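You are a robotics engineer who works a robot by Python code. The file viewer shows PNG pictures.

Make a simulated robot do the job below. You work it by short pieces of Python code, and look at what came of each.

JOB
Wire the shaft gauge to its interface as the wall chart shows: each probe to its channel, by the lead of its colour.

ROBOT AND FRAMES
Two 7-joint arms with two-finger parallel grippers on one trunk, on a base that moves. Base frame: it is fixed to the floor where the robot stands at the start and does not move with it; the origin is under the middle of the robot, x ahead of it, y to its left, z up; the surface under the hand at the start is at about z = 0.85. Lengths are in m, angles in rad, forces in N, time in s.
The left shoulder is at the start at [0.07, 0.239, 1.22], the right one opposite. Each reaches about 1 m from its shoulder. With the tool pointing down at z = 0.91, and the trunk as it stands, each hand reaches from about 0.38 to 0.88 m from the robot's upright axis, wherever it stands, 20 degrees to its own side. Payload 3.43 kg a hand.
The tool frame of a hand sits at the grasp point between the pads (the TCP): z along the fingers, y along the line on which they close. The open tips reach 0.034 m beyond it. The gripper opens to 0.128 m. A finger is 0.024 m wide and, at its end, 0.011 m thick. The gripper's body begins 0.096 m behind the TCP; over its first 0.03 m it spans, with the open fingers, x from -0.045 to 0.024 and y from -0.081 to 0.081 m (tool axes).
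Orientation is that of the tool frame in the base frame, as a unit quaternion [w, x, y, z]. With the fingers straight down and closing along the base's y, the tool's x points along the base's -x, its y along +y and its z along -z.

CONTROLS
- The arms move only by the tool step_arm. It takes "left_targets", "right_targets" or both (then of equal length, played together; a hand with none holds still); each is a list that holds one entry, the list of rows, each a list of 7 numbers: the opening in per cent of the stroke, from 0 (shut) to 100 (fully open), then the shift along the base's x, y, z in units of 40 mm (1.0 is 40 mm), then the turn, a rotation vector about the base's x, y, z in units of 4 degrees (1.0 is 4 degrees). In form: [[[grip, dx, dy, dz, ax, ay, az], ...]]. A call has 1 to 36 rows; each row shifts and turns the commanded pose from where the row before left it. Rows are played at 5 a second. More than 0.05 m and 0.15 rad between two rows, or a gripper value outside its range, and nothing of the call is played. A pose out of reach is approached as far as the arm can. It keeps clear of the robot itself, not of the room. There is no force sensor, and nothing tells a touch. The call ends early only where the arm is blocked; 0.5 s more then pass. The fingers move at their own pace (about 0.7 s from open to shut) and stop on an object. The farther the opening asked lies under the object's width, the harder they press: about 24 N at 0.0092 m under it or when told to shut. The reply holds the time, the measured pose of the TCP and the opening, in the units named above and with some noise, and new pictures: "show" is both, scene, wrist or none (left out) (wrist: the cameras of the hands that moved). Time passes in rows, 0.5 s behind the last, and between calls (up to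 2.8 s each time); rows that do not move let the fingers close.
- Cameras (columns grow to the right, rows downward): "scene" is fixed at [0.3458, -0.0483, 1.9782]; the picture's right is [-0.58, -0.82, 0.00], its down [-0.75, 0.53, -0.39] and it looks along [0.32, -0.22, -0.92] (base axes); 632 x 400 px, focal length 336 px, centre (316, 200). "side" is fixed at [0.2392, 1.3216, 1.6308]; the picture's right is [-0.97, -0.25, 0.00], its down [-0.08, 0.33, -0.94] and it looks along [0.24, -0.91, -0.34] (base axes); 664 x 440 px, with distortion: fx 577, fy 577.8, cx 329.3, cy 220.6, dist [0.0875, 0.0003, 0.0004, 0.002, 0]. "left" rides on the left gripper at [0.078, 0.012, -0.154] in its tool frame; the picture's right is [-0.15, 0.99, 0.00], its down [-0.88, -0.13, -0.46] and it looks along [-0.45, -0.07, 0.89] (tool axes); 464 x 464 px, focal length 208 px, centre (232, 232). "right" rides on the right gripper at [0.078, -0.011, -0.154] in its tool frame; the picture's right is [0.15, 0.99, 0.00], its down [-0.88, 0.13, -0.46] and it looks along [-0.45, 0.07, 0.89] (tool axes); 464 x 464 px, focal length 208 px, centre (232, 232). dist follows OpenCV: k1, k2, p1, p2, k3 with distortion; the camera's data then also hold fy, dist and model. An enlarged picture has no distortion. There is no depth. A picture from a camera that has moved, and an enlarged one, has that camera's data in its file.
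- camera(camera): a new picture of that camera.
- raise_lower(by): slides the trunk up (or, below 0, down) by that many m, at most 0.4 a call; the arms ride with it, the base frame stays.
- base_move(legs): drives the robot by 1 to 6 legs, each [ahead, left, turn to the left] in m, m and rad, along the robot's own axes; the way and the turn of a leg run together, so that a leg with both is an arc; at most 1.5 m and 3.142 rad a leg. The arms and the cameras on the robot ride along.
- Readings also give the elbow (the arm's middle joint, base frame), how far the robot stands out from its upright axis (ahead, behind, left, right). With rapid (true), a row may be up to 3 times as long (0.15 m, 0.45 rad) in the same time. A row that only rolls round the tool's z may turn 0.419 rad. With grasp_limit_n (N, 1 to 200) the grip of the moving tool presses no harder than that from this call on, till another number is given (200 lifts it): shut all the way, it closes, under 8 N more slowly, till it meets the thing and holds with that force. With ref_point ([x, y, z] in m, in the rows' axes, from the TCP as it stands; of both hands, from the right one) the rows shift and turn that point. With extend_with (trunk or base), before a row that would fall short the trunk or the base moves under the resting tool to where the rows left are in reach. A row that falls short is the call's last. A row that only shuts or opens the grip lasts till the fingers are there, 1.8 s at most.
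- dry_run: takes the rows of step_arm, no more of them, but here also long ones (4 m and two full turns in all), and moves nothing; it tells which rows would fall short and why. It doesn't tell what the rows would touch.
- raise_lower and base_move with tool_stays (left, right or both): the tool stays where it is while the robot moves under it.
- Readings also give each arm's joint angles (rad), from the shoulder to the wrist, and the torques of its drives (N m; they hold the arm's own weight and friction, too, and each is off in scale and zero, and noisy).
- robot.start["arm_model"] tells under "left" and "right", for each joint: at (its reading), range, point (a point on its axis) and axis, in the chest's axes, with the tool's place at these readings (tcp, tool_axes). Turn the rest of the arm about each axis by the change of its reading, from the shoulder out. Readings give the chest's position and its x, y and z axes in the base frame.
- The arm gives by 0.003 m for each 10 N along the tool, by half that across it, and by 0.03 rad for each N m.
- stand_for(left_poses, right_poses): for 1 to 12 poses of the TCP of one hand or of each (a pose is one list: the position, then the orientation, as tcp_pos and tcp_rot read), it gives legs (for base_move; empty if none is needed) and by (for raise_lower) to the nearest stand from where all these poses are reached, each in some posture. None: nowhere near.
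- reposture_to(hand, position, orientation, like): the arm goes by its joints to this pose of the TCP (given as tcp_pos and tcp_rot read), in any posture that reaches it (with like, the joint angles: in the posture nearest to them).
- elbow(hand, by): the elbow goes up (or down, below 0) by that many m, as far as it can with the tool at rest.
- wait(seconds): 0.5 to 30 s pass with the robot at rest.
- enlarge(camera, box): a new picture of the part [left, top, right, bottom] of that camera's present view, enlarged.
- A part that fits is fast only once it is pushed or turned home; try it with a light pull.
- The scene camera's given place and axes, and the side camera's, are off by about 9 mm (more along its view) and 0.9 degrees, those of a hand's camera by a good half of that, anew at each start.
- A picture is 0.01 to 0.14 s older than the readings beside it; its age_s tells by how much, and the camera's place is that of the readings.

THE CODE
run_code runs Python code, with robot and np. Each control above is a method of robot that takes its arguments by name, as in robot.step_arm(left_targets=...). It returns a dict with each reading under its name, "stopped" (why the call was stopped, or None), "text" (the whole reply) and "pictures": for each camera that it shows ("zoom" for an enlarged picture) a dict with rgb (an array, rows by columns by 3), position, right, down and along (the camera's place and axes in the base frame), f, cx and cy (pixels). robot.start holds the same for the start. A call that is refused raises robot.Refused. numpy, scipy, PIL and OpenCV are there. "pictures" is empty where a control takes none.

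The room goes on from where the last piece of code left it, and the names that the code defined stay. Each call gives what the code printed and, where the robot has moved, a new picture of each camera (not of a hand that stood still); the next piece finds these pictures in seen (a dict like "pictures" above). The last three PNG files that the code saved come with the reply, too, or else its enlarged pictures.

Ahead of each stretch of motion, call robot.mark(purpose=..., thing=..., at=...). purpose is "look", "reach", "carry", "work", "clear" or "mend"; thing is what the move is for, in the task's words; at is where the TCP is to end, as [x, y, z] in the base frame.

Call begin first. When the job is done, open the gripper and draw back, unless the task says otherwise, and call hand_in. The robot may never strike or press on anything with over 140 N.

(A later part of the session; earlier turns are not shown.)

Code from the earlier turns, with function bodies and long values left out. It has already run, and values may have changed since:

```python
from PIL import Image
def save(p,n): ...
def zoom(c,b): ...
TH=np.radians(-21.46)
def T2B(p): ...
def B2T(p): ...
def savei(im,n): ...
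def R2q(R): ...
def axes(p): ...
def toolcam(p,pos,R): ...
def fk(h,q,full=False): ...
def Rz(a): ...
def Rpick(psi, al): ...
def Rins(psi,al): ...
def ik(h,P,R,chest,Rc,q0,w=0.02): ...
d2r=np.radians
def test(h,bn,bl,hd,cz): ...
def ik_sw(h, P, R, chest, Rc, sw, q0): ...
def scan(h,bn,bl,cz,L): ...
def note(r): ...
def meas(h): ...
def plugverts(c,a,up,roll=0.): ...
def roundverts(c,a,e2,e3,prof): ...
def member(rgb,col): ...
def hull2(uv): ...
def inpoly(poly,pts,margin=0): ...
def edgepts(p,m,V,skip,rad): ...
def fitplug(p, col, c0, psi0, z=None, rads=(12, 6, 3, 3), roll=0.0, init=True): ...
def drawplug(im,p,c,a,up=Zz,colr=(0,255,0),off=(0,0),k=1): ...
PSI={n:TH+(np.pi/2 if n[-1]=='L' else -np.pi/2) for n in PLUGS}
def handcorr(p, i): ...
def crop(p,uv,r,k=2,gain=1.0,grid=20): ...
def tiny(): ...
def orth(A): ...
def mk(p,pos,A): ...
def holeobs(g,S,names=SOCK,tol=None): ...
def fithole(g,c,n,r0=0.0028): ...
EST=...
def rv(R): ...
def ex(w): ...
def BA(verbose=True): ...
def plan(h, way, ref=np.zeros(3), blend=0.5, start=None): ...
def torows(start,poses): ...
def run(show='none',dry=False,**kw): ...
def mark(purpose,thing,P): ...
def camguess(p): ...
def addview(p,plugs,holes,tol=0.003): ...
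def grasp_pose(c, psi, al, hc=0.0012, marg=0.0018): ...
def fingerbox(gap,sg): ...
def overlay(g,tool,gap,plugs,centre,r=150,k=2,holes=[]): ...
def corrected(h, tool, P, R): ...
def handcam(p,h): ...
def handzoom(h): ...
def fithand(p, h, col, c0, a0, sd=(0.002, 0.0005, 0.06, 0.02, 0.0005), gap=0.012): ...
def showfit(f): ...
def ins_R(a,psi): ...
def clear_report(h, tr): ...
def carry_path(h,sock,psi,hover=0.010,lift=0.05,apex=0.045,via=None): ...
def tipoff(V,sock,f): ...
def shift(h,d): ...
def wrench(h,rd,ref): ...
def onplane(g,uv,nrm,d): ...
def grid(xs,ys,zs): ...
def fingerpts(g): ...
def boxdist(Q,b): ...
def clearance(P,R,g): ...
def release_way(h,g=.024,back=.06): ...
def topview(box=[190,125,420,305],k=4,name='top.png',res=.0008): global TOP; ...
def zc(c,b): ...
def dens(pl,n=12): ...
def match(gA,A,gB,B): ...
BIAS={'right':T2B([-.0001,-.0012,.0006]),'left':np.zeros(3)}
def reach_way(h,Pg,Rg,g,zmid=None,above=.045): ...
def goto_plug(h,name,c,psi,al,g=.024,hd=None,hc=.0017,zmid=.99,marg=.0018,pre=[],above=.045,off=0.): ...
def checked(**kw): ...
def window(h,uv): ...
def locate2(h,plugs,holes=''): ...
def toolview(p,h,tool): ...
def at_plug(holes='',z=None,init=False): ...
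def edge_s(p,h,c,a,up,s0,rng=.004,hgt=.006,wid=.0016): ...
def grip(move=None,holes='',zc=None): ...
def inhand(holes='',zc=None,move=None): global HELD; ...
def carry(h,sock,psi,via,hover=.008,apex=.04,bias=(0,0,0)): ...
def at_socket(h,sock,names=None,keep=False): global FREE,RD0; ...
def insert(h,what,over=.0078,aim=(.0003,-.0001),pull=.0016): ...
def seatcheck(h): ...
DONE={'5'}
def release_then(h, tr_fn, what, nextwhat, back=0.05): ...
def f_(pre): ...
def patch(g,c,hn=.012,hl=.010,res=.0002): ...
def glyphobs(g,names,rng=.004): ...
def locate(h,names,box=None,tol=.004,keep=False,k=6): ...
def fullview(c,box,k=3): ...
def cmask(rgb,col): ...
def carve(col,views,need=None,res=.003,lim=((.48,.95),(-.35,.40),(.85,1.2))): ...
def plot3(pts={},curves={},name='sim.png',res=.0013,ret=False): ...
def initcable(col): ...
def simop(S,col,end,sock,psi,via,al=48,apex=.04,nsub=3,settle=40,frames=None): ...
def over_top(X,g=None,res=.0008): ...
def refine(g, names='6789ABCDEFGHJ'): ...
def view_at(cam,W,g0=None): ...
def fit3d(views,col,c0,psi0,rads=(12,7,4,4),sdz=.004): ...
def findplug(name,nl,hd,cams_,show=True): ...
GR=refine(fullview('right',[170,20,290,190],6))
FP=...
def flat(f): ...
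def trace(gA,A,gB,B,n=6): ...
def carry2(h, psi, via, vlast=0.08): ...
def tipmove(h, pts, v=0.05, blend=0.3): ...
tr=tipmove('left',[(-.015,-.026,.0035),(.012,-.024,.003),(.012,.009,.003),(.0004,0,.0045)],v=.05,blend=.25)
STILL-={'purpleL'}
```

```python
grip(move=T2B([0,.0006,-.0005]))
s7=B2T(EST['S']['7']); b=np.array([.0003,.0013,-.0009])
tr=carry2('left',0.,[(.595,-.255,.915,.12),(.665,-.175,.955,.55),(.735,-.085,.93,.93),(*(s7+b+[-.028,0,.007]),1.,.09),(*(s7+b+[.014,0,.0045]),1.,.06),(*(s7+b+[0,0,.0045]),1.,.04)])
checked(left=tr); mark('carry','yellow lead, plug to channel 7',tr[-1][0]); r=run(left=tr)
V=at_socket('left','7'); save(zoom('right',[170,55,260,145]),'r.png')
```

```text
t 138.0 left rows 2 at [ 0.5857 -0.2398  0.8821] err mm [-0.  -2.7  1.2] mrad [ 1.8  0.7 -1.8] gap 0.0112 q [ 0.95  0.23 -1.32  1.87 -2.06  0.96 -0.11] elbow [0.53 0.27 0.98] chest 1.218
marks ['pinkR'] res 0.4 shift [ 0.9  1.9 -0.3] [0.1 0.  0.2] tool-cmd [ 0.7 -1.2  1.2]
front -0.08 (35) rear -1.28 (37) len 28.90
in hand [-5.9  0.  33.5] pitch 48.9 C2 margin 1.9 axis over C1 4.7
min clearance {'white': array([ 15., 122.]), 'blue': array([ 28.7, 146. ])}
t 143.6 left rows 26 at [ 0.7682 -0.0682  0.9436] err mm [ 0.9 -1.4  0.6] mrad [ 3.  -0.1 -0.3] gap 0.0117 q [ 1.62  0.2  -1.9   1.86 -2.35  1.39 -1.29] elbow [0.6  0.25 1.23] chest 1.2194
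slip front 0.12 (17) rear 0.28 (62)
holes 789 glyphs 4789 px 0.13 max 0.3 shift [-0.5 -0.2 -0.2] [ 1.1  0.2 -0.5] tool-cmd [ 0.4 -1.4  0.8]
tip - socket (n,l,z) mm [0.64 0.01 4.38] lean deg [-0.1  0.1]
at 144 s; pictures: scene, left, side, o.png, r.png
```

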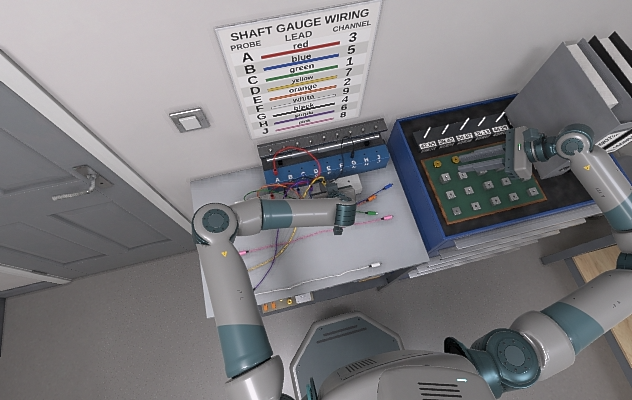

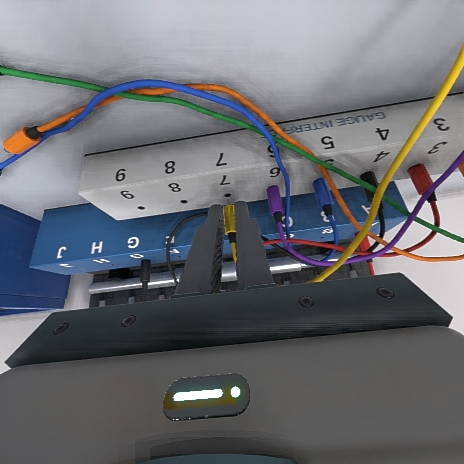

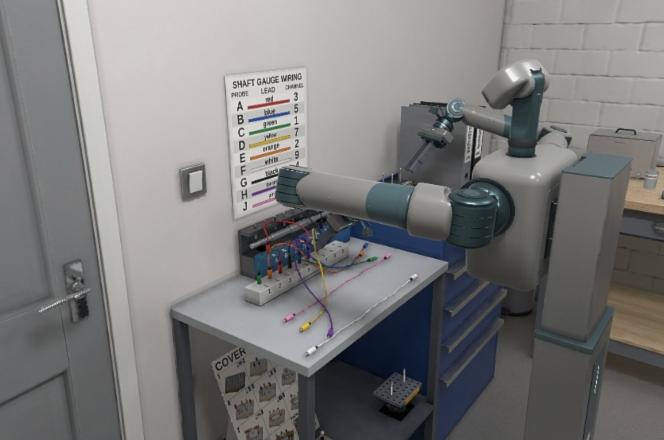

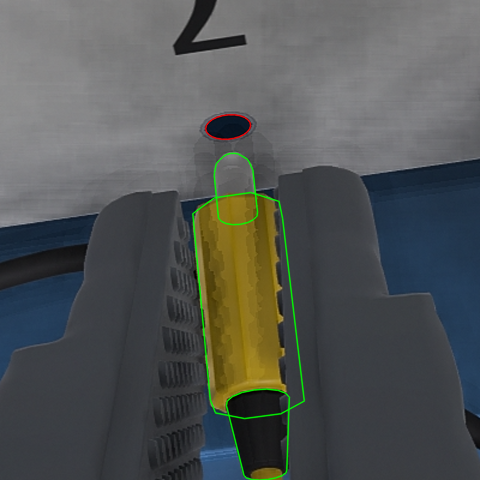

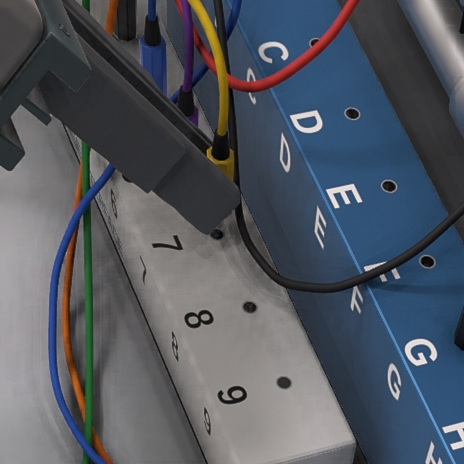

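```python
insert('left','yellow lead, press plug into channel 7 and pull lightly',aim=(.0001,0.))
save(zoom('right',[130,90,260,220]),'r.png')
```

```text
t 145.8 left rows 10 at [ 0.7678 -0.0685  0.9298] err mm [ 1.  -1.7 -0.3] mrad [ 3.8 -4.4 -0.4] gap 0.0117 q [ 1.6   0.19 -1.91  1.86 -2.38  1.39 -1.28] elbow [0.61 0.25 1.22] chest 1.2192
slip front 0.16 (10) rear 0.20 (61) force [-2.6 -1.1  0.4]
holes 89 glyphs 4789 px 0.12 max 0.2 shift [-0.2  0.2 -0.6] [ 0.1 -0.   0.6] tool-cmd [-0.  -1.4 -0.5]
tip - socket (n,l,z) mm [-0.12  0.02 -9.68] lean deg [0.2 0.1]
lag vs free mm [-0.4 -0.  -1.3]
at 146 s; pictures: scene, left, side, o.png, r.png
```

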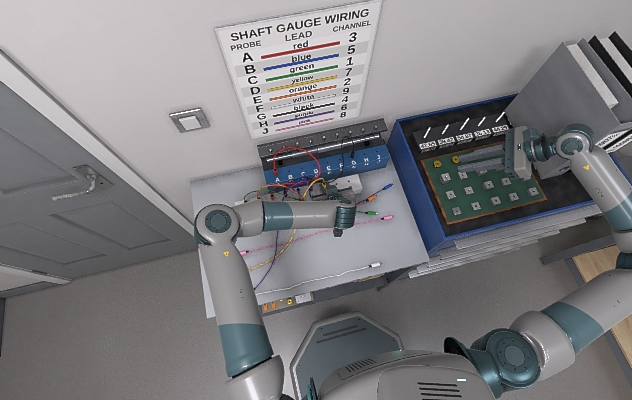

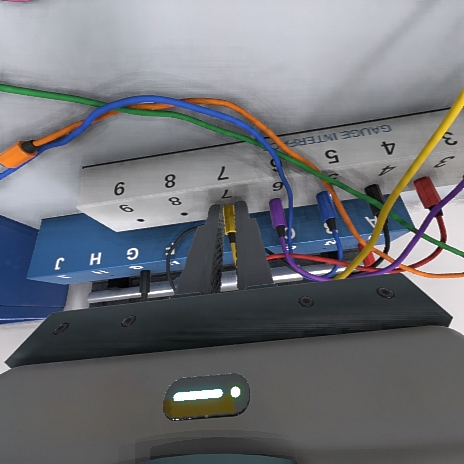

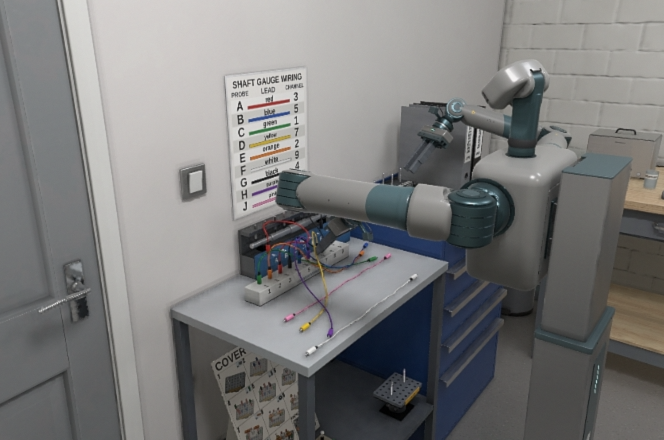

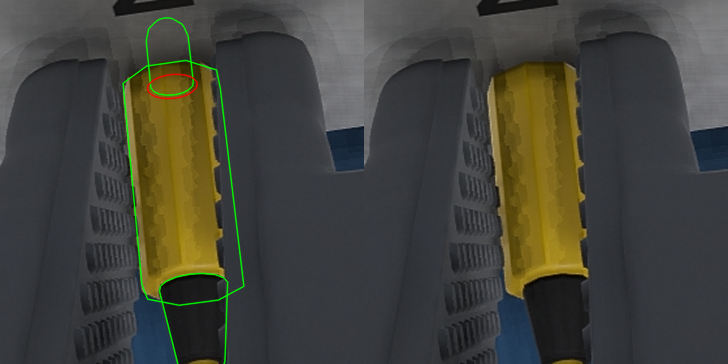

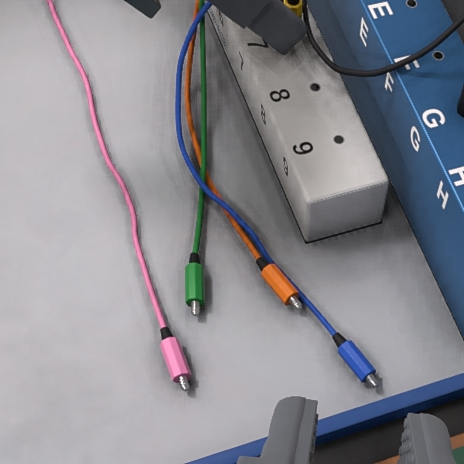

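```python
DONE.add('7'); STILL-={'yellowL'}; BIAS['left']=T2B([.0008,-.0008,.0009])
r=release_then('left',lambda pre:goto_plug('left','pinkR',EST['P']['pinkR'],PSI['pinkR'],d2r(49),g=.024,hc=.0011,marg=.0021,pre=pre,zmid=1.0),'yellow lead','pink lead, right plug',back=.06)
at_plug('9'); save(zoom('right',[140,10,270,140]),'r.png')
```

```text
clearance {}
t 151.3 left rows 24 at [ 0.6394 -0.2421  0.8821] err mm [ 0.4 -2.5  1.2] mrad [-0.4  2.2 -1.1] gap 0.0239 q [ 1.    0.21 -1.32  1.71 -1.92  0.91 -0.26] elbow [0.54 0.26 1.  ] chest 1.2194
marks [] res - shift [0. 0. 0.] [0. 0. 0.] tool-cmd [ 0.3 -2.5  0.7]
plug vs plan [-0.4 -1.5  0. ] -0.3 deg rms 0.97 130
to go [0.1 0.2 0.3]
at 151 s; pictures: scene, left, side, o.png, r.png
```

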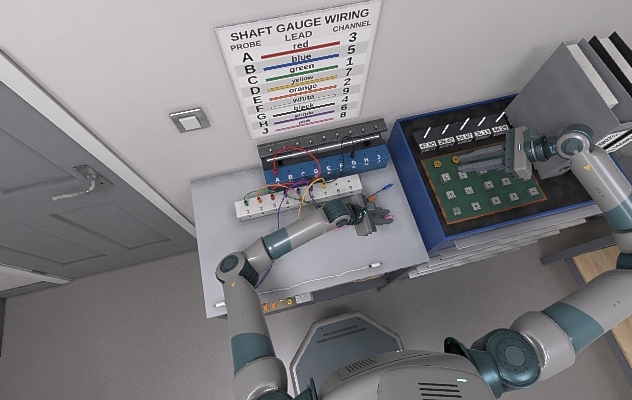

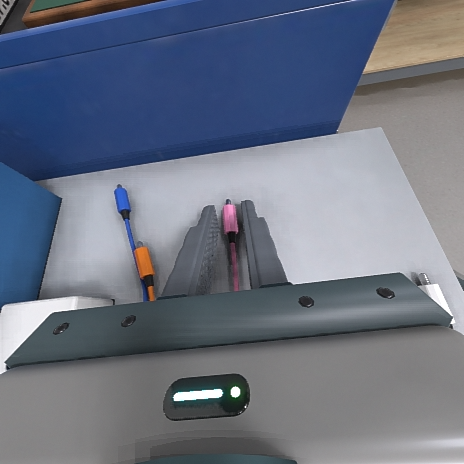

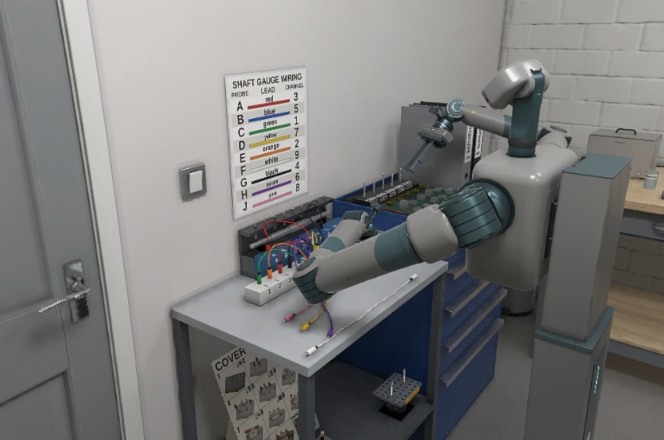

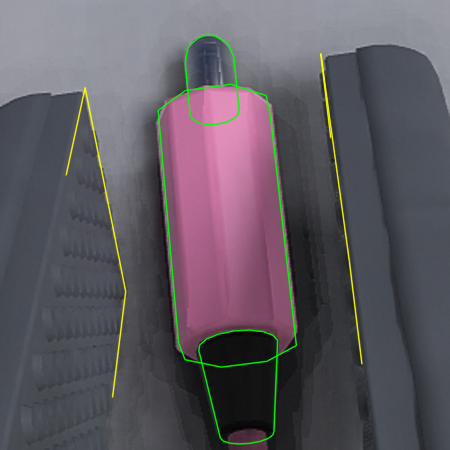

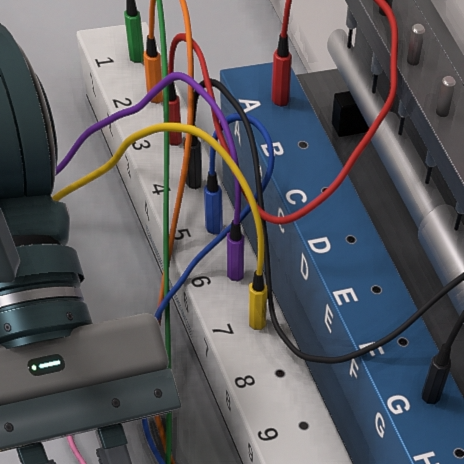

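```python
grip()
s8=B2T(EST['S']['8']); b=np.array([-.0003,.0013,-.0008])
tr=carry2('left',0.,[(.645,-.26,.915,.12),(.69,-.19,.955,.55),(.74,-.125,.93,.93),(*(s8+b+[-.028,0,.007]),1.,.09),(*(s8+b+[.012,0,.0045]),1.,.06),(*(s8+b+[0,0,.0045]),1.,.04)])
checked(left=tr); mark('carry','pink lead, plug to channel 8',tr[-1][0]); r=run(left=tr)
V=at_socket('left','8'); save(zoom('right',[170,65,260,155]),'r.png')
```

```text
t 151.8 left rows 1 at [ 0.6379 -0.242   0.8822] err mm [-1.1 -2.5  1.3] mrad [2.6 3.3 0.2] gap 0.0118 q [ 1.    0.21 -1.32  1.71 -1.92  0.91 -0.25] elbow [0.54 0.26 1.  ] chest 1.2194
marks [] res - shift [0. 0. 0.] [0. 0. 0.] tool-cmd [-1.  -2.6  0.6]
front 0.36 (37) rear -0.80 (39) len 28.86
in hand [-5.3  0.  33.6] pitch 49.0 C2 margin 2.4 axis over C1 5.2
min clearance {'white': array([ 15.6, 124. ]), 'blue': array([ 31.4, 148. ])}
t 157.4 left rows 25 at [ 0.7664 -0.1145  0.9436] err mm [-0.5 -1.8  0. ] mrad [ 1.6 -1.4  3.4] gap 0.0118 q [ 1.63  0.08 -1.9   1.78 -2.31  1.4  -1.27] elbow [0.61 0.21 1.24] chest 1.2194
slip front -0.68 (10) rear -0.08 (63)
holes 89 glyphs 789 px 0.16 max 0.3 shift [-0.4  0.2  0.3] [ 0.6 -0.1 -0.1] tool-cmd [-0.5 -1.5  0.3]
tip - socket (n,l,z) mm [-0.77  0.04  3.97] lean deg [-0.   0.1]
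at 157 s; pictures: scene, left, side, o.png, r.png
```

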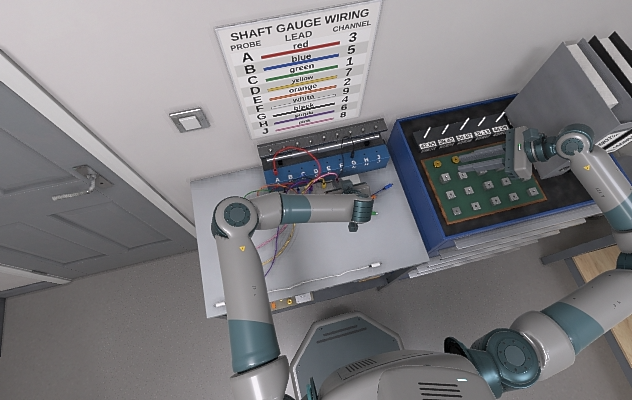

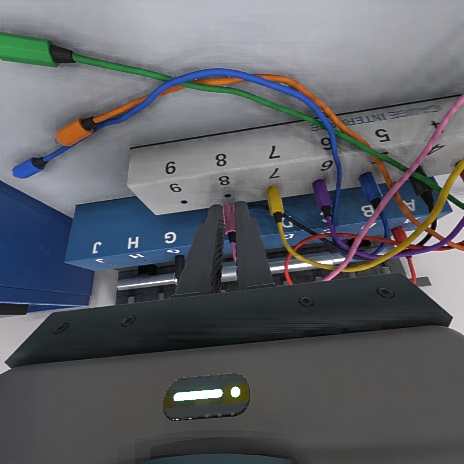

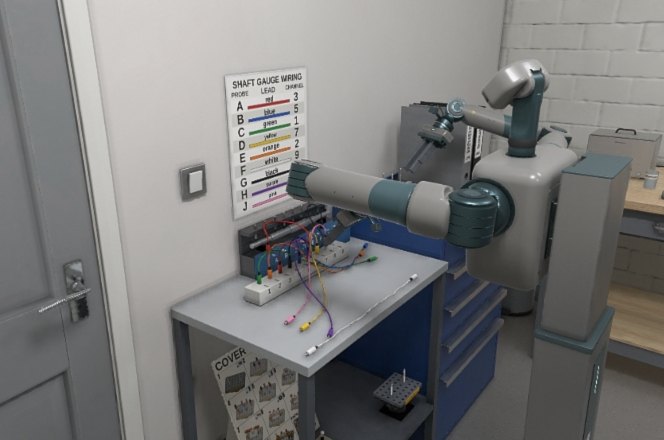

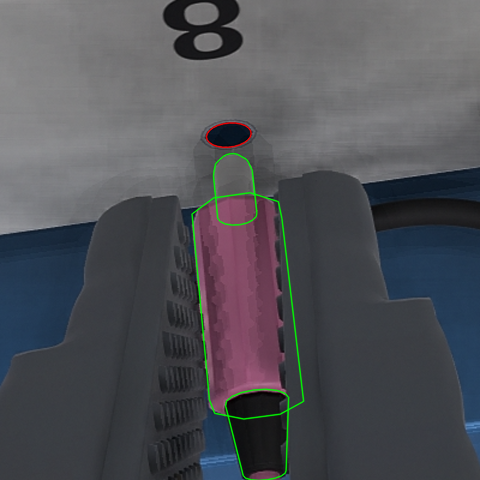

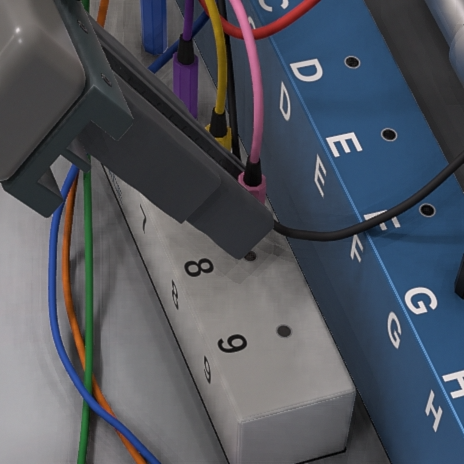

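```python
insert('left','pink lead, press plug into channel 8 and pull lightly',aim=(-.0001,0.))
o1=np.array(Image.open('o.png'))
FP.update({n:findplug(n,nl,hd,[('scene',None),('right',GR)]) for n,nl,hd in[('blueR',(.753,-.309),-83)]})
savei(FP['blueR']['im'],'f.png')
```

```text
t 159.7 left rows 10 at [ 0.7688 -0.1152  0.9296] err mm [ 1.1 -2.4 -1.5] mrad [4.8 1.9 5. ] gap 0.0118 q [ 1.61  0.08 -1.92  1.76 -2.33  1.39 -1.26] elbow [0.61 0.2  1.23] chest 1.2172
slip front -0.80 (11) rear -0.08 (70) force [-2.6 -1.2  4.9]
holes 9 glyphs 789 px 0.05 max 0.1 shift [-1.1  0.6 -0.4] [ 0.   0.1 -0. ] tool-cmd [-0.3 -1.7 -1.4]
tip - socket (n,l,z) mm [ -0.1   -0.09 -10.19] lean deg [-0.2  0.3]
lag vs free mm [ 0.1 -0.3 -1.6]
blueR [ 0.7538 -0.3007  0.8549] heading -76.6 pitch 6.6 rms 0.70
at 160 s; pictures: scene, left, side, o.png, f.png
```

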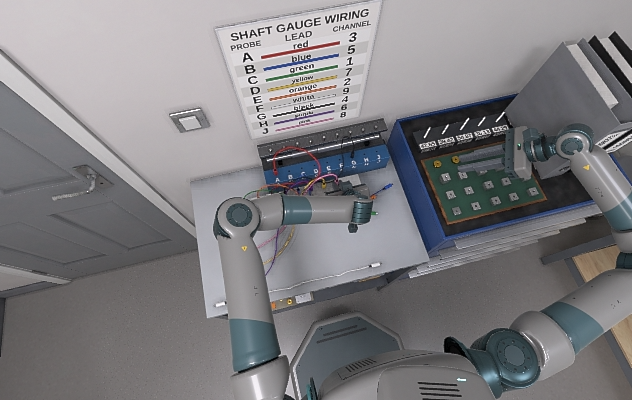

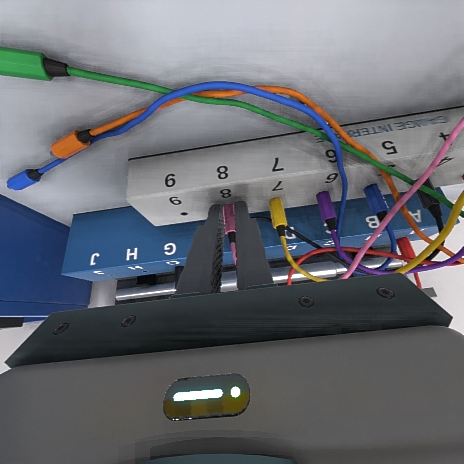

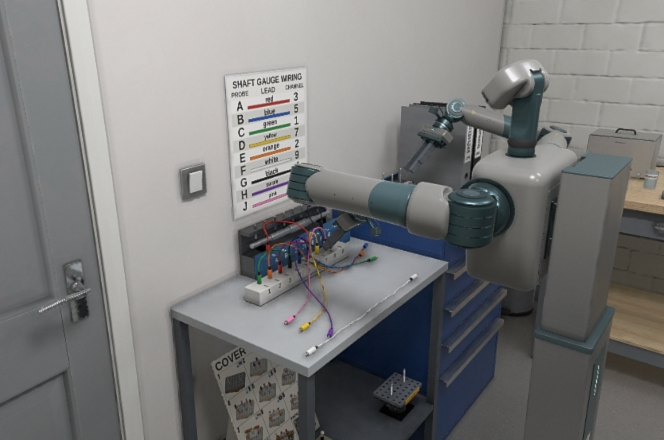

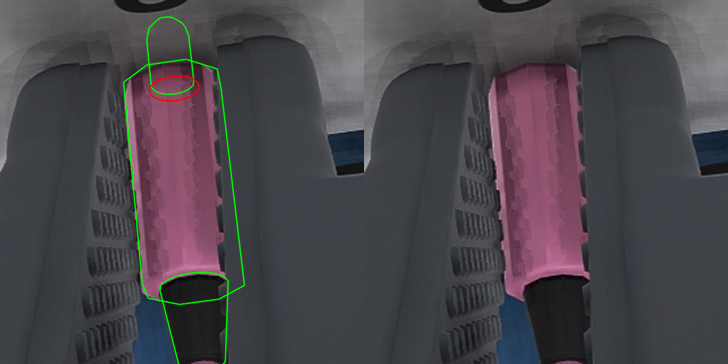

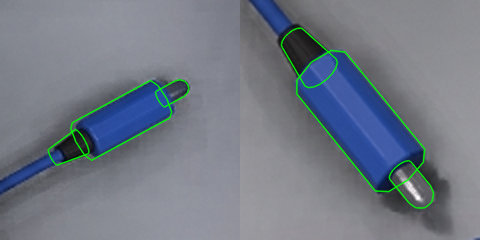

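```python
DONE.add('8'); STILL-={'pinkL'}; BIAS['left']=T2B([.0003,-.0008,.0008])
f=FP['blueR']; c=flat(f)+f['a']*[1,1,0]*(-.0004)
def f_(pre):
    tr,Pg=goto_plug('left','blueR',c,f['psi'],d2r(48),g=.024,hc=.0012,marg=.0021,pre=pre,zmid=1.01,above=.06)
    print([int(min([min(v) for v in clearance(p,R,g).values()]+[99])) for p,R,g in tr]); return tr,Pg
r=release_then('left',f_,'pink lead','blue lead, right plug',back=.06)
at_plug('9HJ'); save(zoom('right',[140,10,270,140]),'r.png')
```

```text
clearance {'white': (np.float64(28.9), 19), 'blue': (np.float64(56.2), 33)}
[3, 3, 10, 26, 99, 99, 99, 99, 99, 99, 99, 99, 99, 99, 99, 99, 99, 99, 99, 99, 99, 99, 39, 28, 20, 18]
t 165.6 left rows 26 at [ 0.7478 -0.2817  0.8823] err mm [-0.6 -3.2  0.8] mrad [-0.7  1.8 -0.4] gap 0.0239 q [ 1.06  0.06 -1.28  1.39 -2.    0.87 -0.17] elbow [0.56 0.2  1.02] chest 1.2184
marks ['H', 'J'] res 0.1 shift [ 0.4  1.8 -0. ] [0.  0.1 0.2] tool-cmd [-0.1 -0.9  0.7]
plug vs plan [-0.3 -1.8  0. ] 2.3 deg rms 0.50 127
to go [ 0.1 -1.7  0.1]
at 166 s; pictures: scene, left, side, o.png, r.png
```

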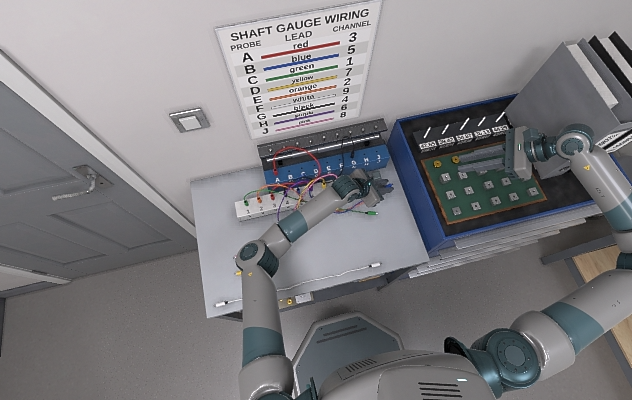

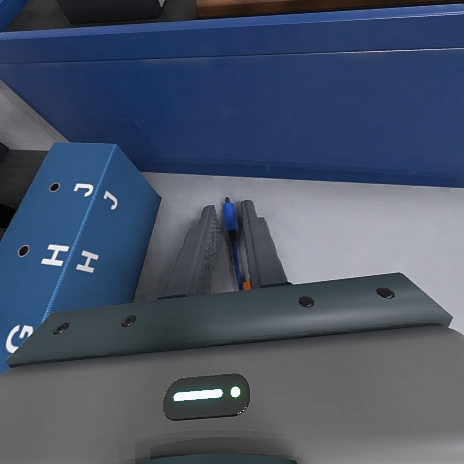

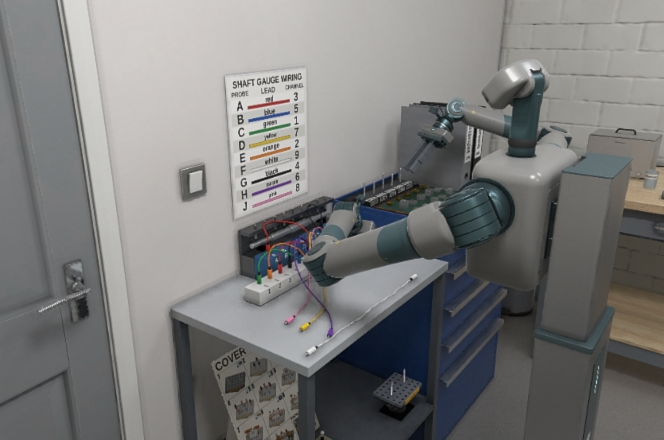

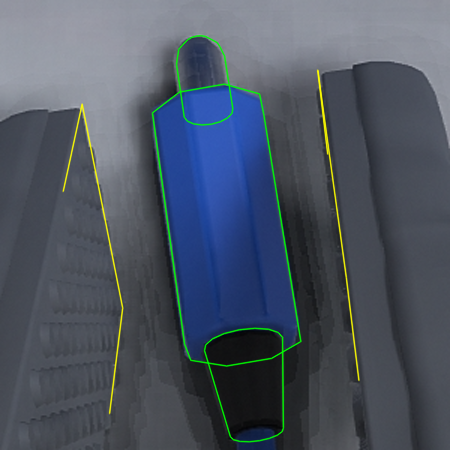

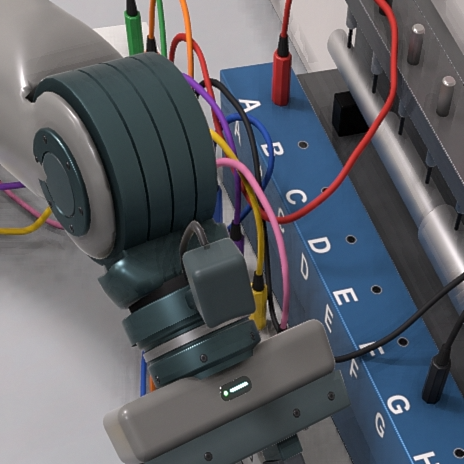

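```python
grip(move=T2B([.0002,-.0014,0]),holes='HJ')
tr=carry('left','B',0.,[(.745,-.30,.925,.1),(.75,-.21,1.01,.45),(.78,-.07,1.03,.75),(.845,.025,1.02,.92)],apex=.05,bias=(0,.0018,-.0005))
checked(left=tr); mark('carry','blue lead, plug to probe B',tr[-1][0]); r=run(left=tr)
V=at_socket('left','B'); save(zoom('right',[140,0,270,130]),'r.png')
```

```text
t 166.3 left rows 2 at [ 0.7487 -0.282   0.8814] err mm [ 0.  -2.1 -0.1] mrad [ 2.5  2.2 -1.6] gap 0.012 q [ 1.06  0.06 -1.28  1.38 -2.    0.87 -0.17] elbow [0.56 0.2  1.02] chest 1.2184
marks ['H', 'J'] res 0.4 shift [0.5 1.5 0.3] [-0.7 -0.1  0.7] tool-cmd [-0.  -0.4  0.8]
front 1.24 (17) rear 0.20 (20) len 28.74
in hand [-4.3  0.  35.1] pitch 48.0 C2 margin 4.0 axis over C1 4.9
min clearance {'white': array([32.9, 22. ]), 'blue': array([20.9, 34. ]), 'rail': array([ 30., 117.])}
t 171.4 left rows 23 at [0.8407 0.0384 0.9848] err mm [-0.3 -2.4  1.1] mrad [ 2.2 -1.8  4.6] gap 0.012 q [ 1.61  0.44 -1.78  1.82 -2.34  1.3  -1.59] elbow [0.58 0.36 1.23] chest 1.2193
slip front -0.64 (10) rear -0.08 (57)
holes DF glyphs A px 0.07 max 0.1 shift [-0.7  0.7  0.3] [ 0.2  0.1 -0.3] tool-cmd [-1.1 -1.5  0.9]
tip - socket (n,l,z) mm [-1.18  0.53  8.4 ] lean deg [-0.   0.1]
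at 171 s; pictures: scene, left, side, o.png, r.png
```

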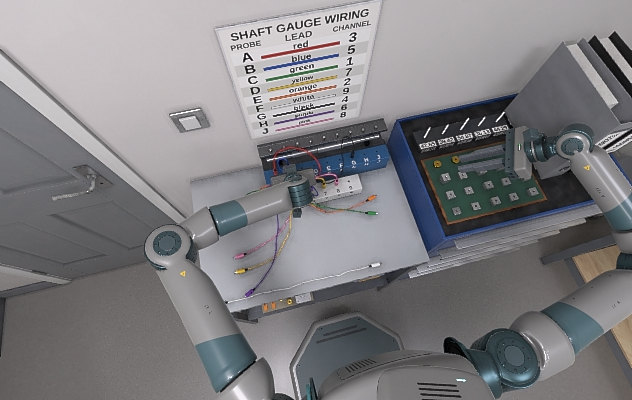

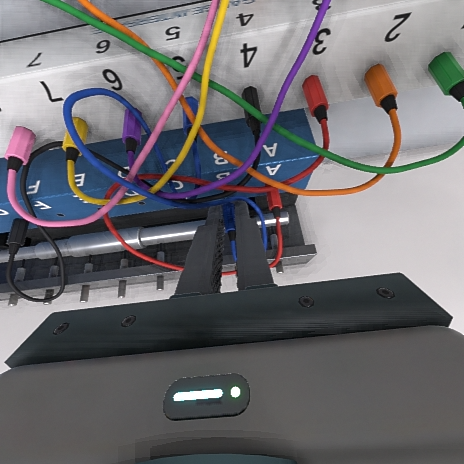

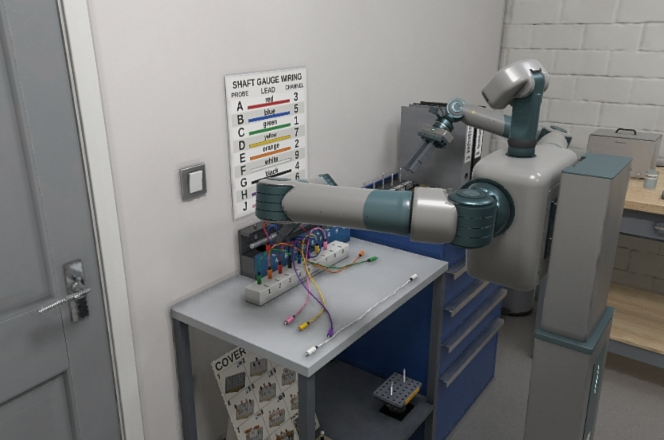

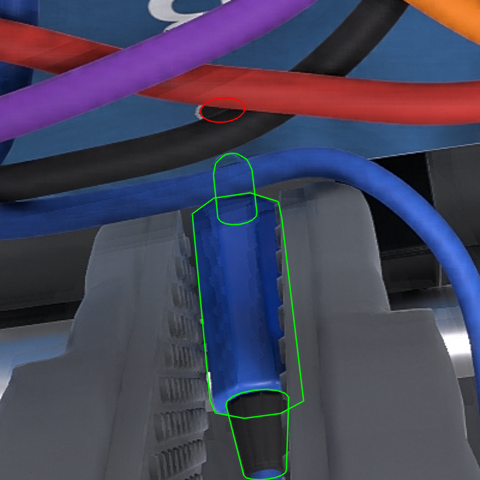

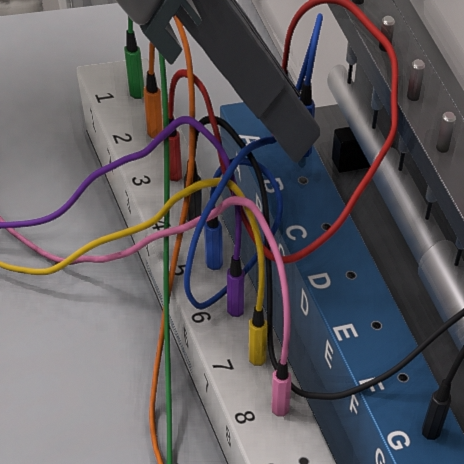

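```python
insert('left','blue lead, press plug into probe B and pull lightly',aim=(.0001,0.))
save(zoom('right',[190,20,268,98]),'r.png')
FP.update({n:findplug(n,nl,hd,[('scene',None),('right',GR)]) for n,nl,hd in[('greenR',(.669,-.2126),-107),('orangeR',(.7266,-.2285),-72)]})
savei(np.hstack([FP[n]['im'] for n in('greenR','orangeR')]),'f.png')
```

```text
t 173.8 left rows 11 at [0.8431 0.0374 0.9665] err mm [ 0.8 -2.8 -0.3] mrad [6.1 1.6 4.4] gap 0.0113 q [ 1.58  0.44 -1.79  1.8  -2.37  1.29 -1.58] elbow [0.58 0.35 1.22] chest 1.2191
slip front -0.68 (7) rear -0.16 (51) force [-0.9 -1.7  1.5]
holes F glyphs AB px 0.07 max 0.1 shift [-1.2  0.2 -0.6] [ 0.1  0.1 -0.2] tool-cmd [-0.4 -1.7 -0.9]
tip - socket (n,l,z) mm [  0.76   0.02 -10.42] lean deg [-0.2  0.4]
lag vs free mm [ 0.8 -0.2 -1.9]
greenR [ 0.6689 -0.2124  0.8571] heading -106.8 pitch 2.4 rms 0.65
orangeR [ 0.7254 -0.2289  0.8553] heading -74.6 pitch 4.3 rms 0.45
at 174 s; pictures: scene, left, side, o.png, r.png, f.png
```

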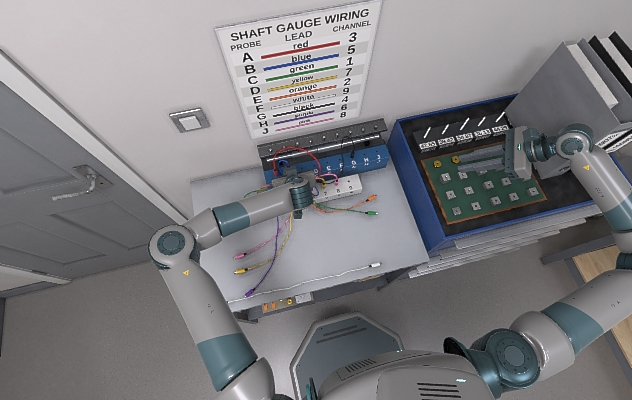

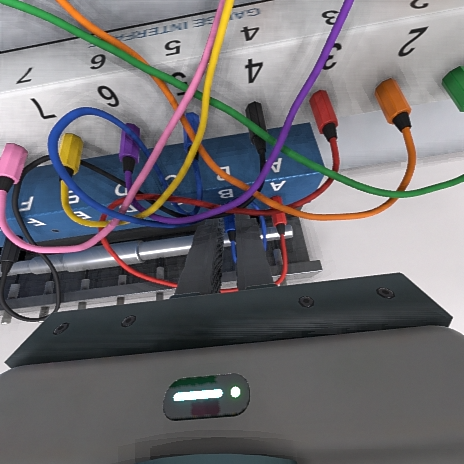

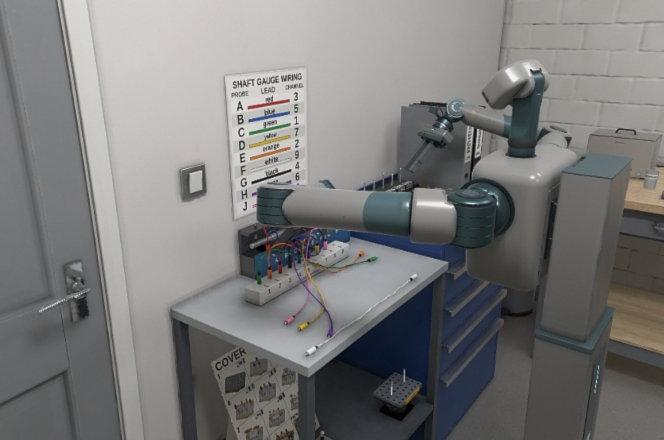

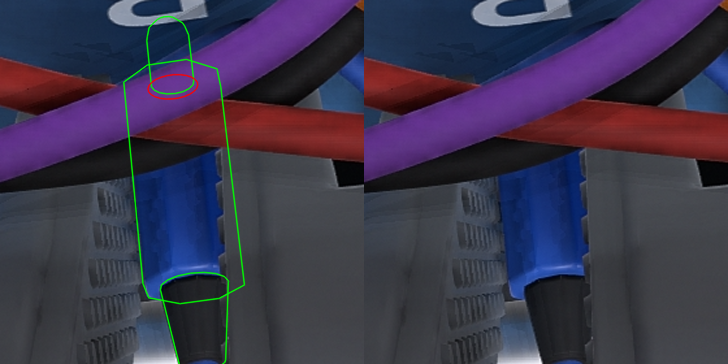

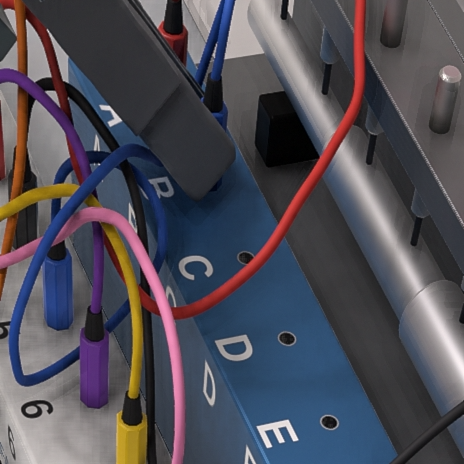

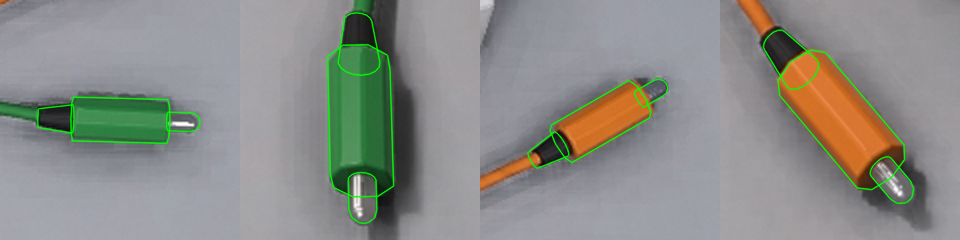

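```python
DONE.add('B'); BIAS['left']=T2B([.0003,-.0006,.0008])
f=FP['greenR']; c=flat(f)+f['a']*[1,1,0]*(.0003)
def f_(pre):
    tr,Pg=goto_plug('left','greenR',c,f['psi'],d2r(47),g=.026,hd=TH+d2r(-99),hc=.0012,marg=.0023,pre=pre,zmid=1.04,above=.06)
    print([int(min([min(v) for v in clearance(p,R,g).values()]+[99])) for p,R,g in tr]); return tr,Pg
r=release_then('left',f_,'blue lead','green lead, right plug',back=.075)
at_plug('9HJ')
```

```text
clearance {'white': (np.float64(48.2), 21)}
[3, 4, 10, 26, 99, 99, 99, 99, 99, 99, 99, 99, 99, 99, 99, 99, 99, 99, 99, 99, 99, 99, 30, 22, 20]
t 179.4 left rows 25 at [ 0.6714 -0.1932  0.883 ] err mm [-0.5 -2.2  1.2] mrad [3.3 3.7 1.3] gap 0.0259 q [ 1.08  0.27 -1.33  1.59 -1.6   0.96 -0.62] elbow [0.55 0.29 1.03] chest 1.2193
marks [] res - shift [0. 0. 0.] [0. 0. 0.] tool-cmd [-0.8 -1.8  1.1]
plug vs plan [-0.4 -1.1  0. ] -0.7 deg rms 0.51 127
to go [ 0.8  0.2 -0.3]
at 179 s; pictures: scene, left, side, o.png
```

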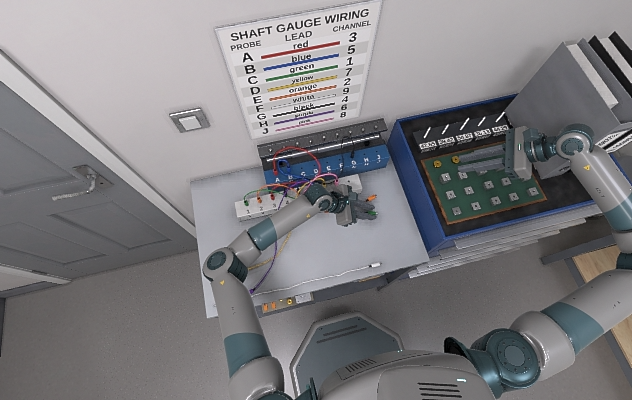

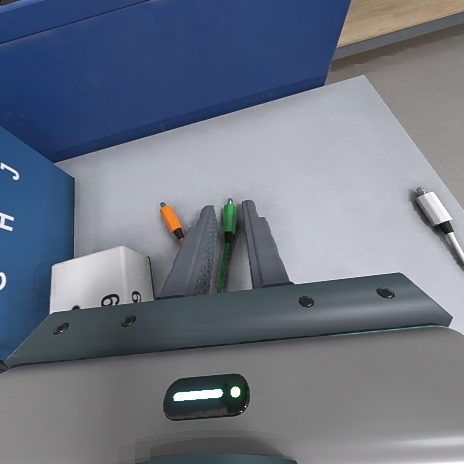

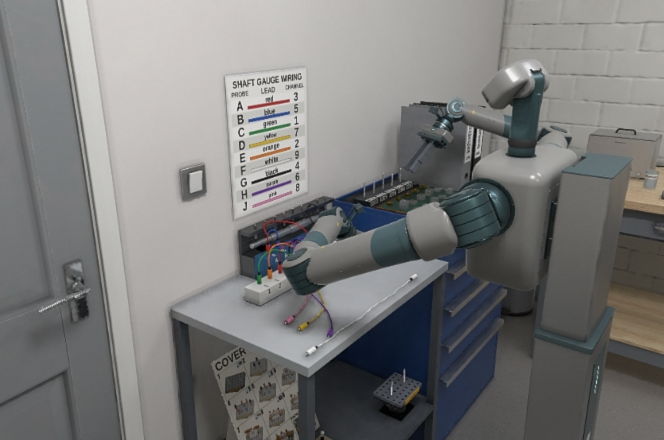

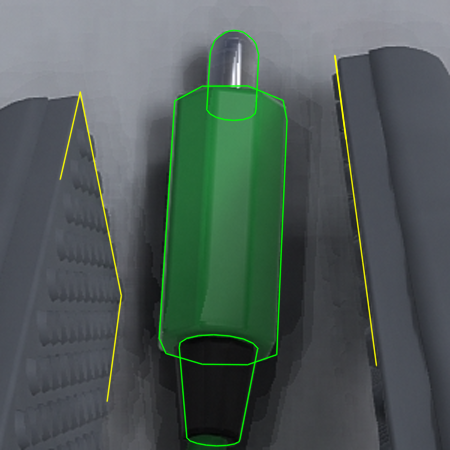

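```python
grip(); save(zoom('right',[140,0,270,130]),'r.png')
```

```text
t 180.0 left rows 1 at [ 0.6704 -0.1928  0.8826] err mm [-1.5 -1.9  0.8] mrad [4.4 5.2 0.7] gap 0.0115 q [ 1.08  0.27 -1.33  1.59 -1.6   0.96 -0.61] elbow [0.56 0.29 1.03] chest 1.2193
marks [] res - shift [0. 0. 0.] [0. 0. 0.] tool-cmd [-1.8 -2.1  0.2]
front 0.16 (24) rear -0.96 (16) len 28.82
in hand [-5.1  0.  33.8] pitch 46.9 C2 margin 2.2 axis over C1 5.0
at 180 s; pictures: scene, left, side, o.png, r.png
```

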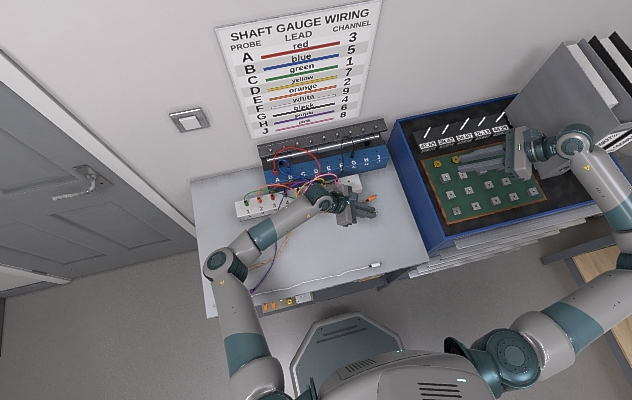

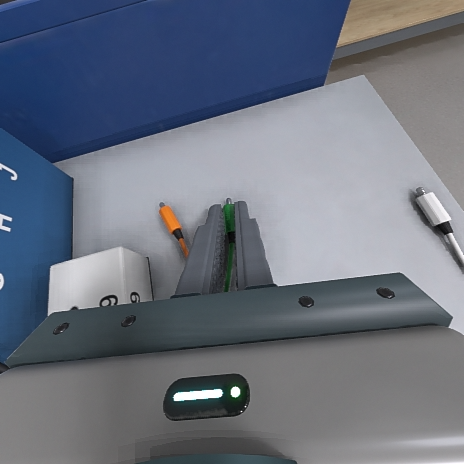

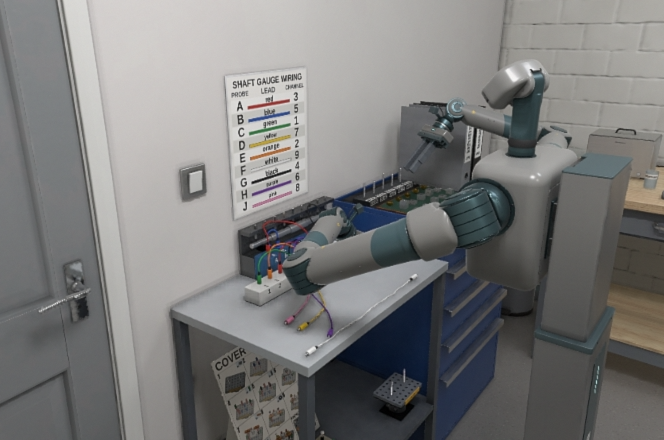

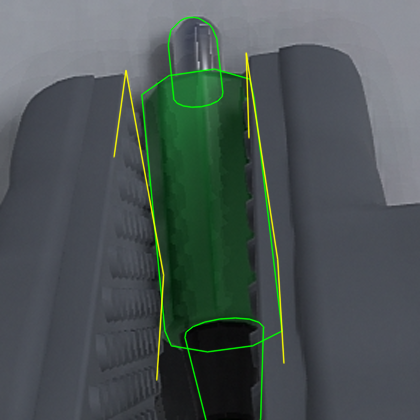

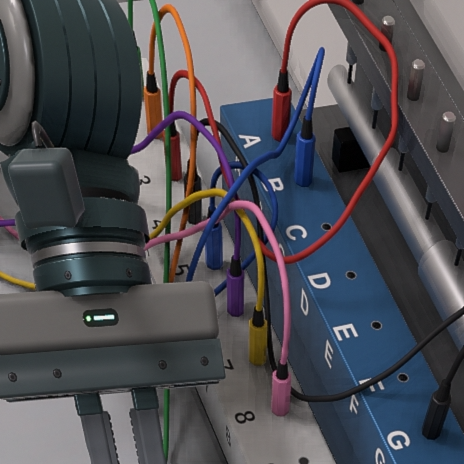

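```python
tr=carry('left','C',0.,[(.672,-.205,.92,.1),(.70,-.14,1.0,.45),(.77,-.05,1.03,.75),(.85,.0,1.02,.93)],apex=.05,bias=(.0007,.0014,-.0007))
checked(left=tr); mark('carry','green lead, plug to probe C',tr[-1][0]); r=run(left=tr)
V=at_socket('left','C'); save(zoom('right',[150,0,280,130]),'r.png')
```

```text
min clearance {'white': array([55.9, 25. ]), 'rail': array([ 29.3, 117. ]), 'blue': array([ 19., 131.])}
t 184.9 left rows 21 at [ 0.8413 -0.0064  0.9831] err mm [-0.1 -0.8  1.7] mrad [-1.5 -4.1 -2.7] gap 0.0116 q [ 1.61  0.34 -1.8   1.77 -2.36  1.31 -1.52] elbow [0.59 0.32 1.23] chest 1.2199
slip front 0.04 (20) rear -0.04 (53)
holes EF glyphs E px 0.18 max 0.4 shift [-0.4 -0.8 -1.2] [0.3 0.  0.2] tool-cmd [-1.1 -2.1 -0.4]
tip - socket (n,l,z) mm [-0.27 -0.75  6.94] lean deg [ 0.1 -0.1]
at 185 s; pictures: scene, left, side, o.png, r.png
```

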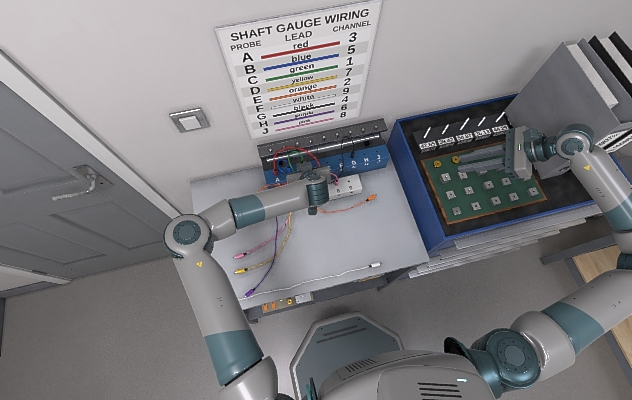

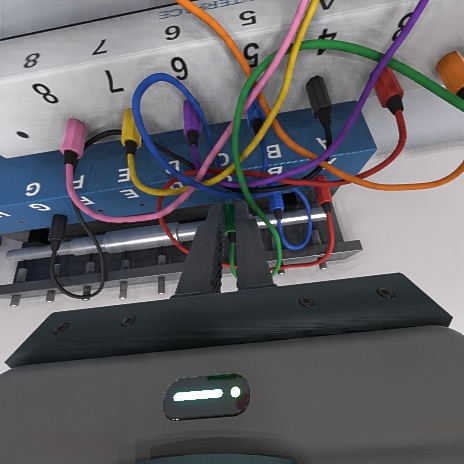

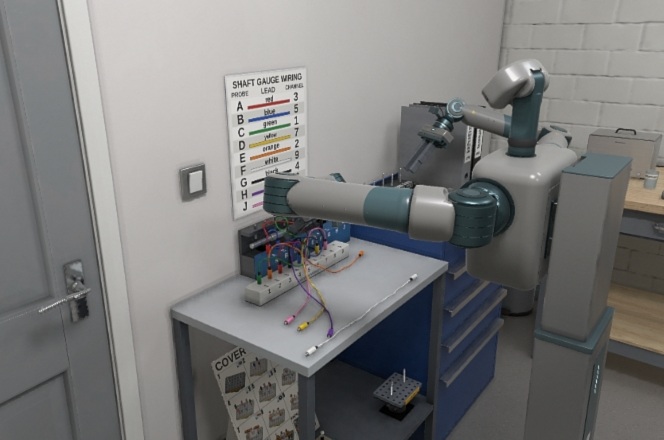

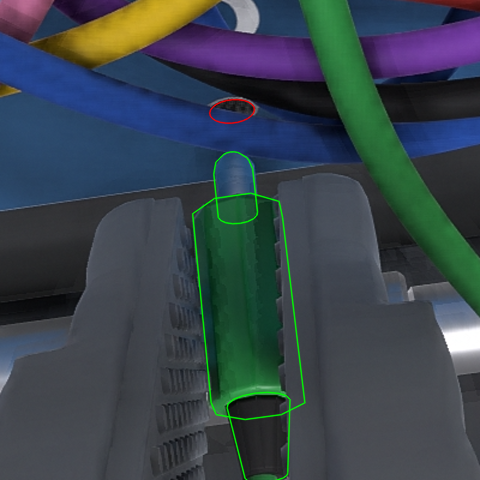

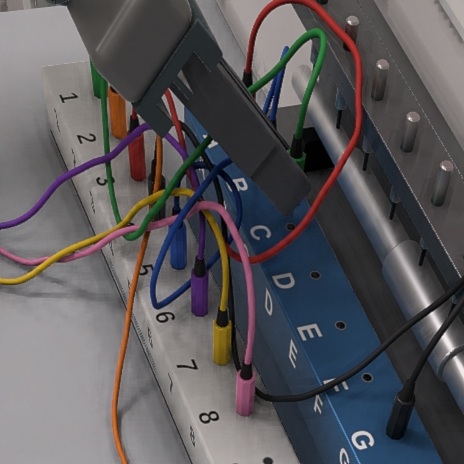

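```python
insert('left','green lead, press plug into probe C and pull lightly',aim=(.0002,-.00015))
FP.update({n:findplug(n,nl,hd,[('scene',None),('right',GR)]) for n,nl,hd in[('orangeR',(.7254,-.2289),-74)]})
savei(FP['orangeR']['im'],'f.png')
```

```text
t 187.2 left rows 10 at [ 0.8414 -0.0079  0.9645] err mm [-0.4 -3.  -1.5] mrad [-1.5 -4.1 -2.7] gap 0.0117 q [ 1.58  0.34 -1.81  1.76 -2.39  1.3  -1.51] elbow [0.6  0.31 1.22] chest 1.2196
slip front -1.88 (20) rear 0.04 (55) force [-2.   0.5  2.3]
holes EF glyphs BEF px 0.19 max 0.4 shift [-0.2  0.4 -0.8] [ 0.1 -0.1  0.5] tool-cmd [-0.5 -2.1 -2.4]
tip - socket (n,l,z) mm [  0.82  -0.08 -10.47] lean deg [0.1 0. ]
lag vs free mm [ 0.6 -0.  -2. ]
orangeR [ 0.7259 -0.2281  0.8545] heading -74.4 pitch 3.7 rms 0.42
at 187 s; pictures: scene, left, side, o.png, f.png
```

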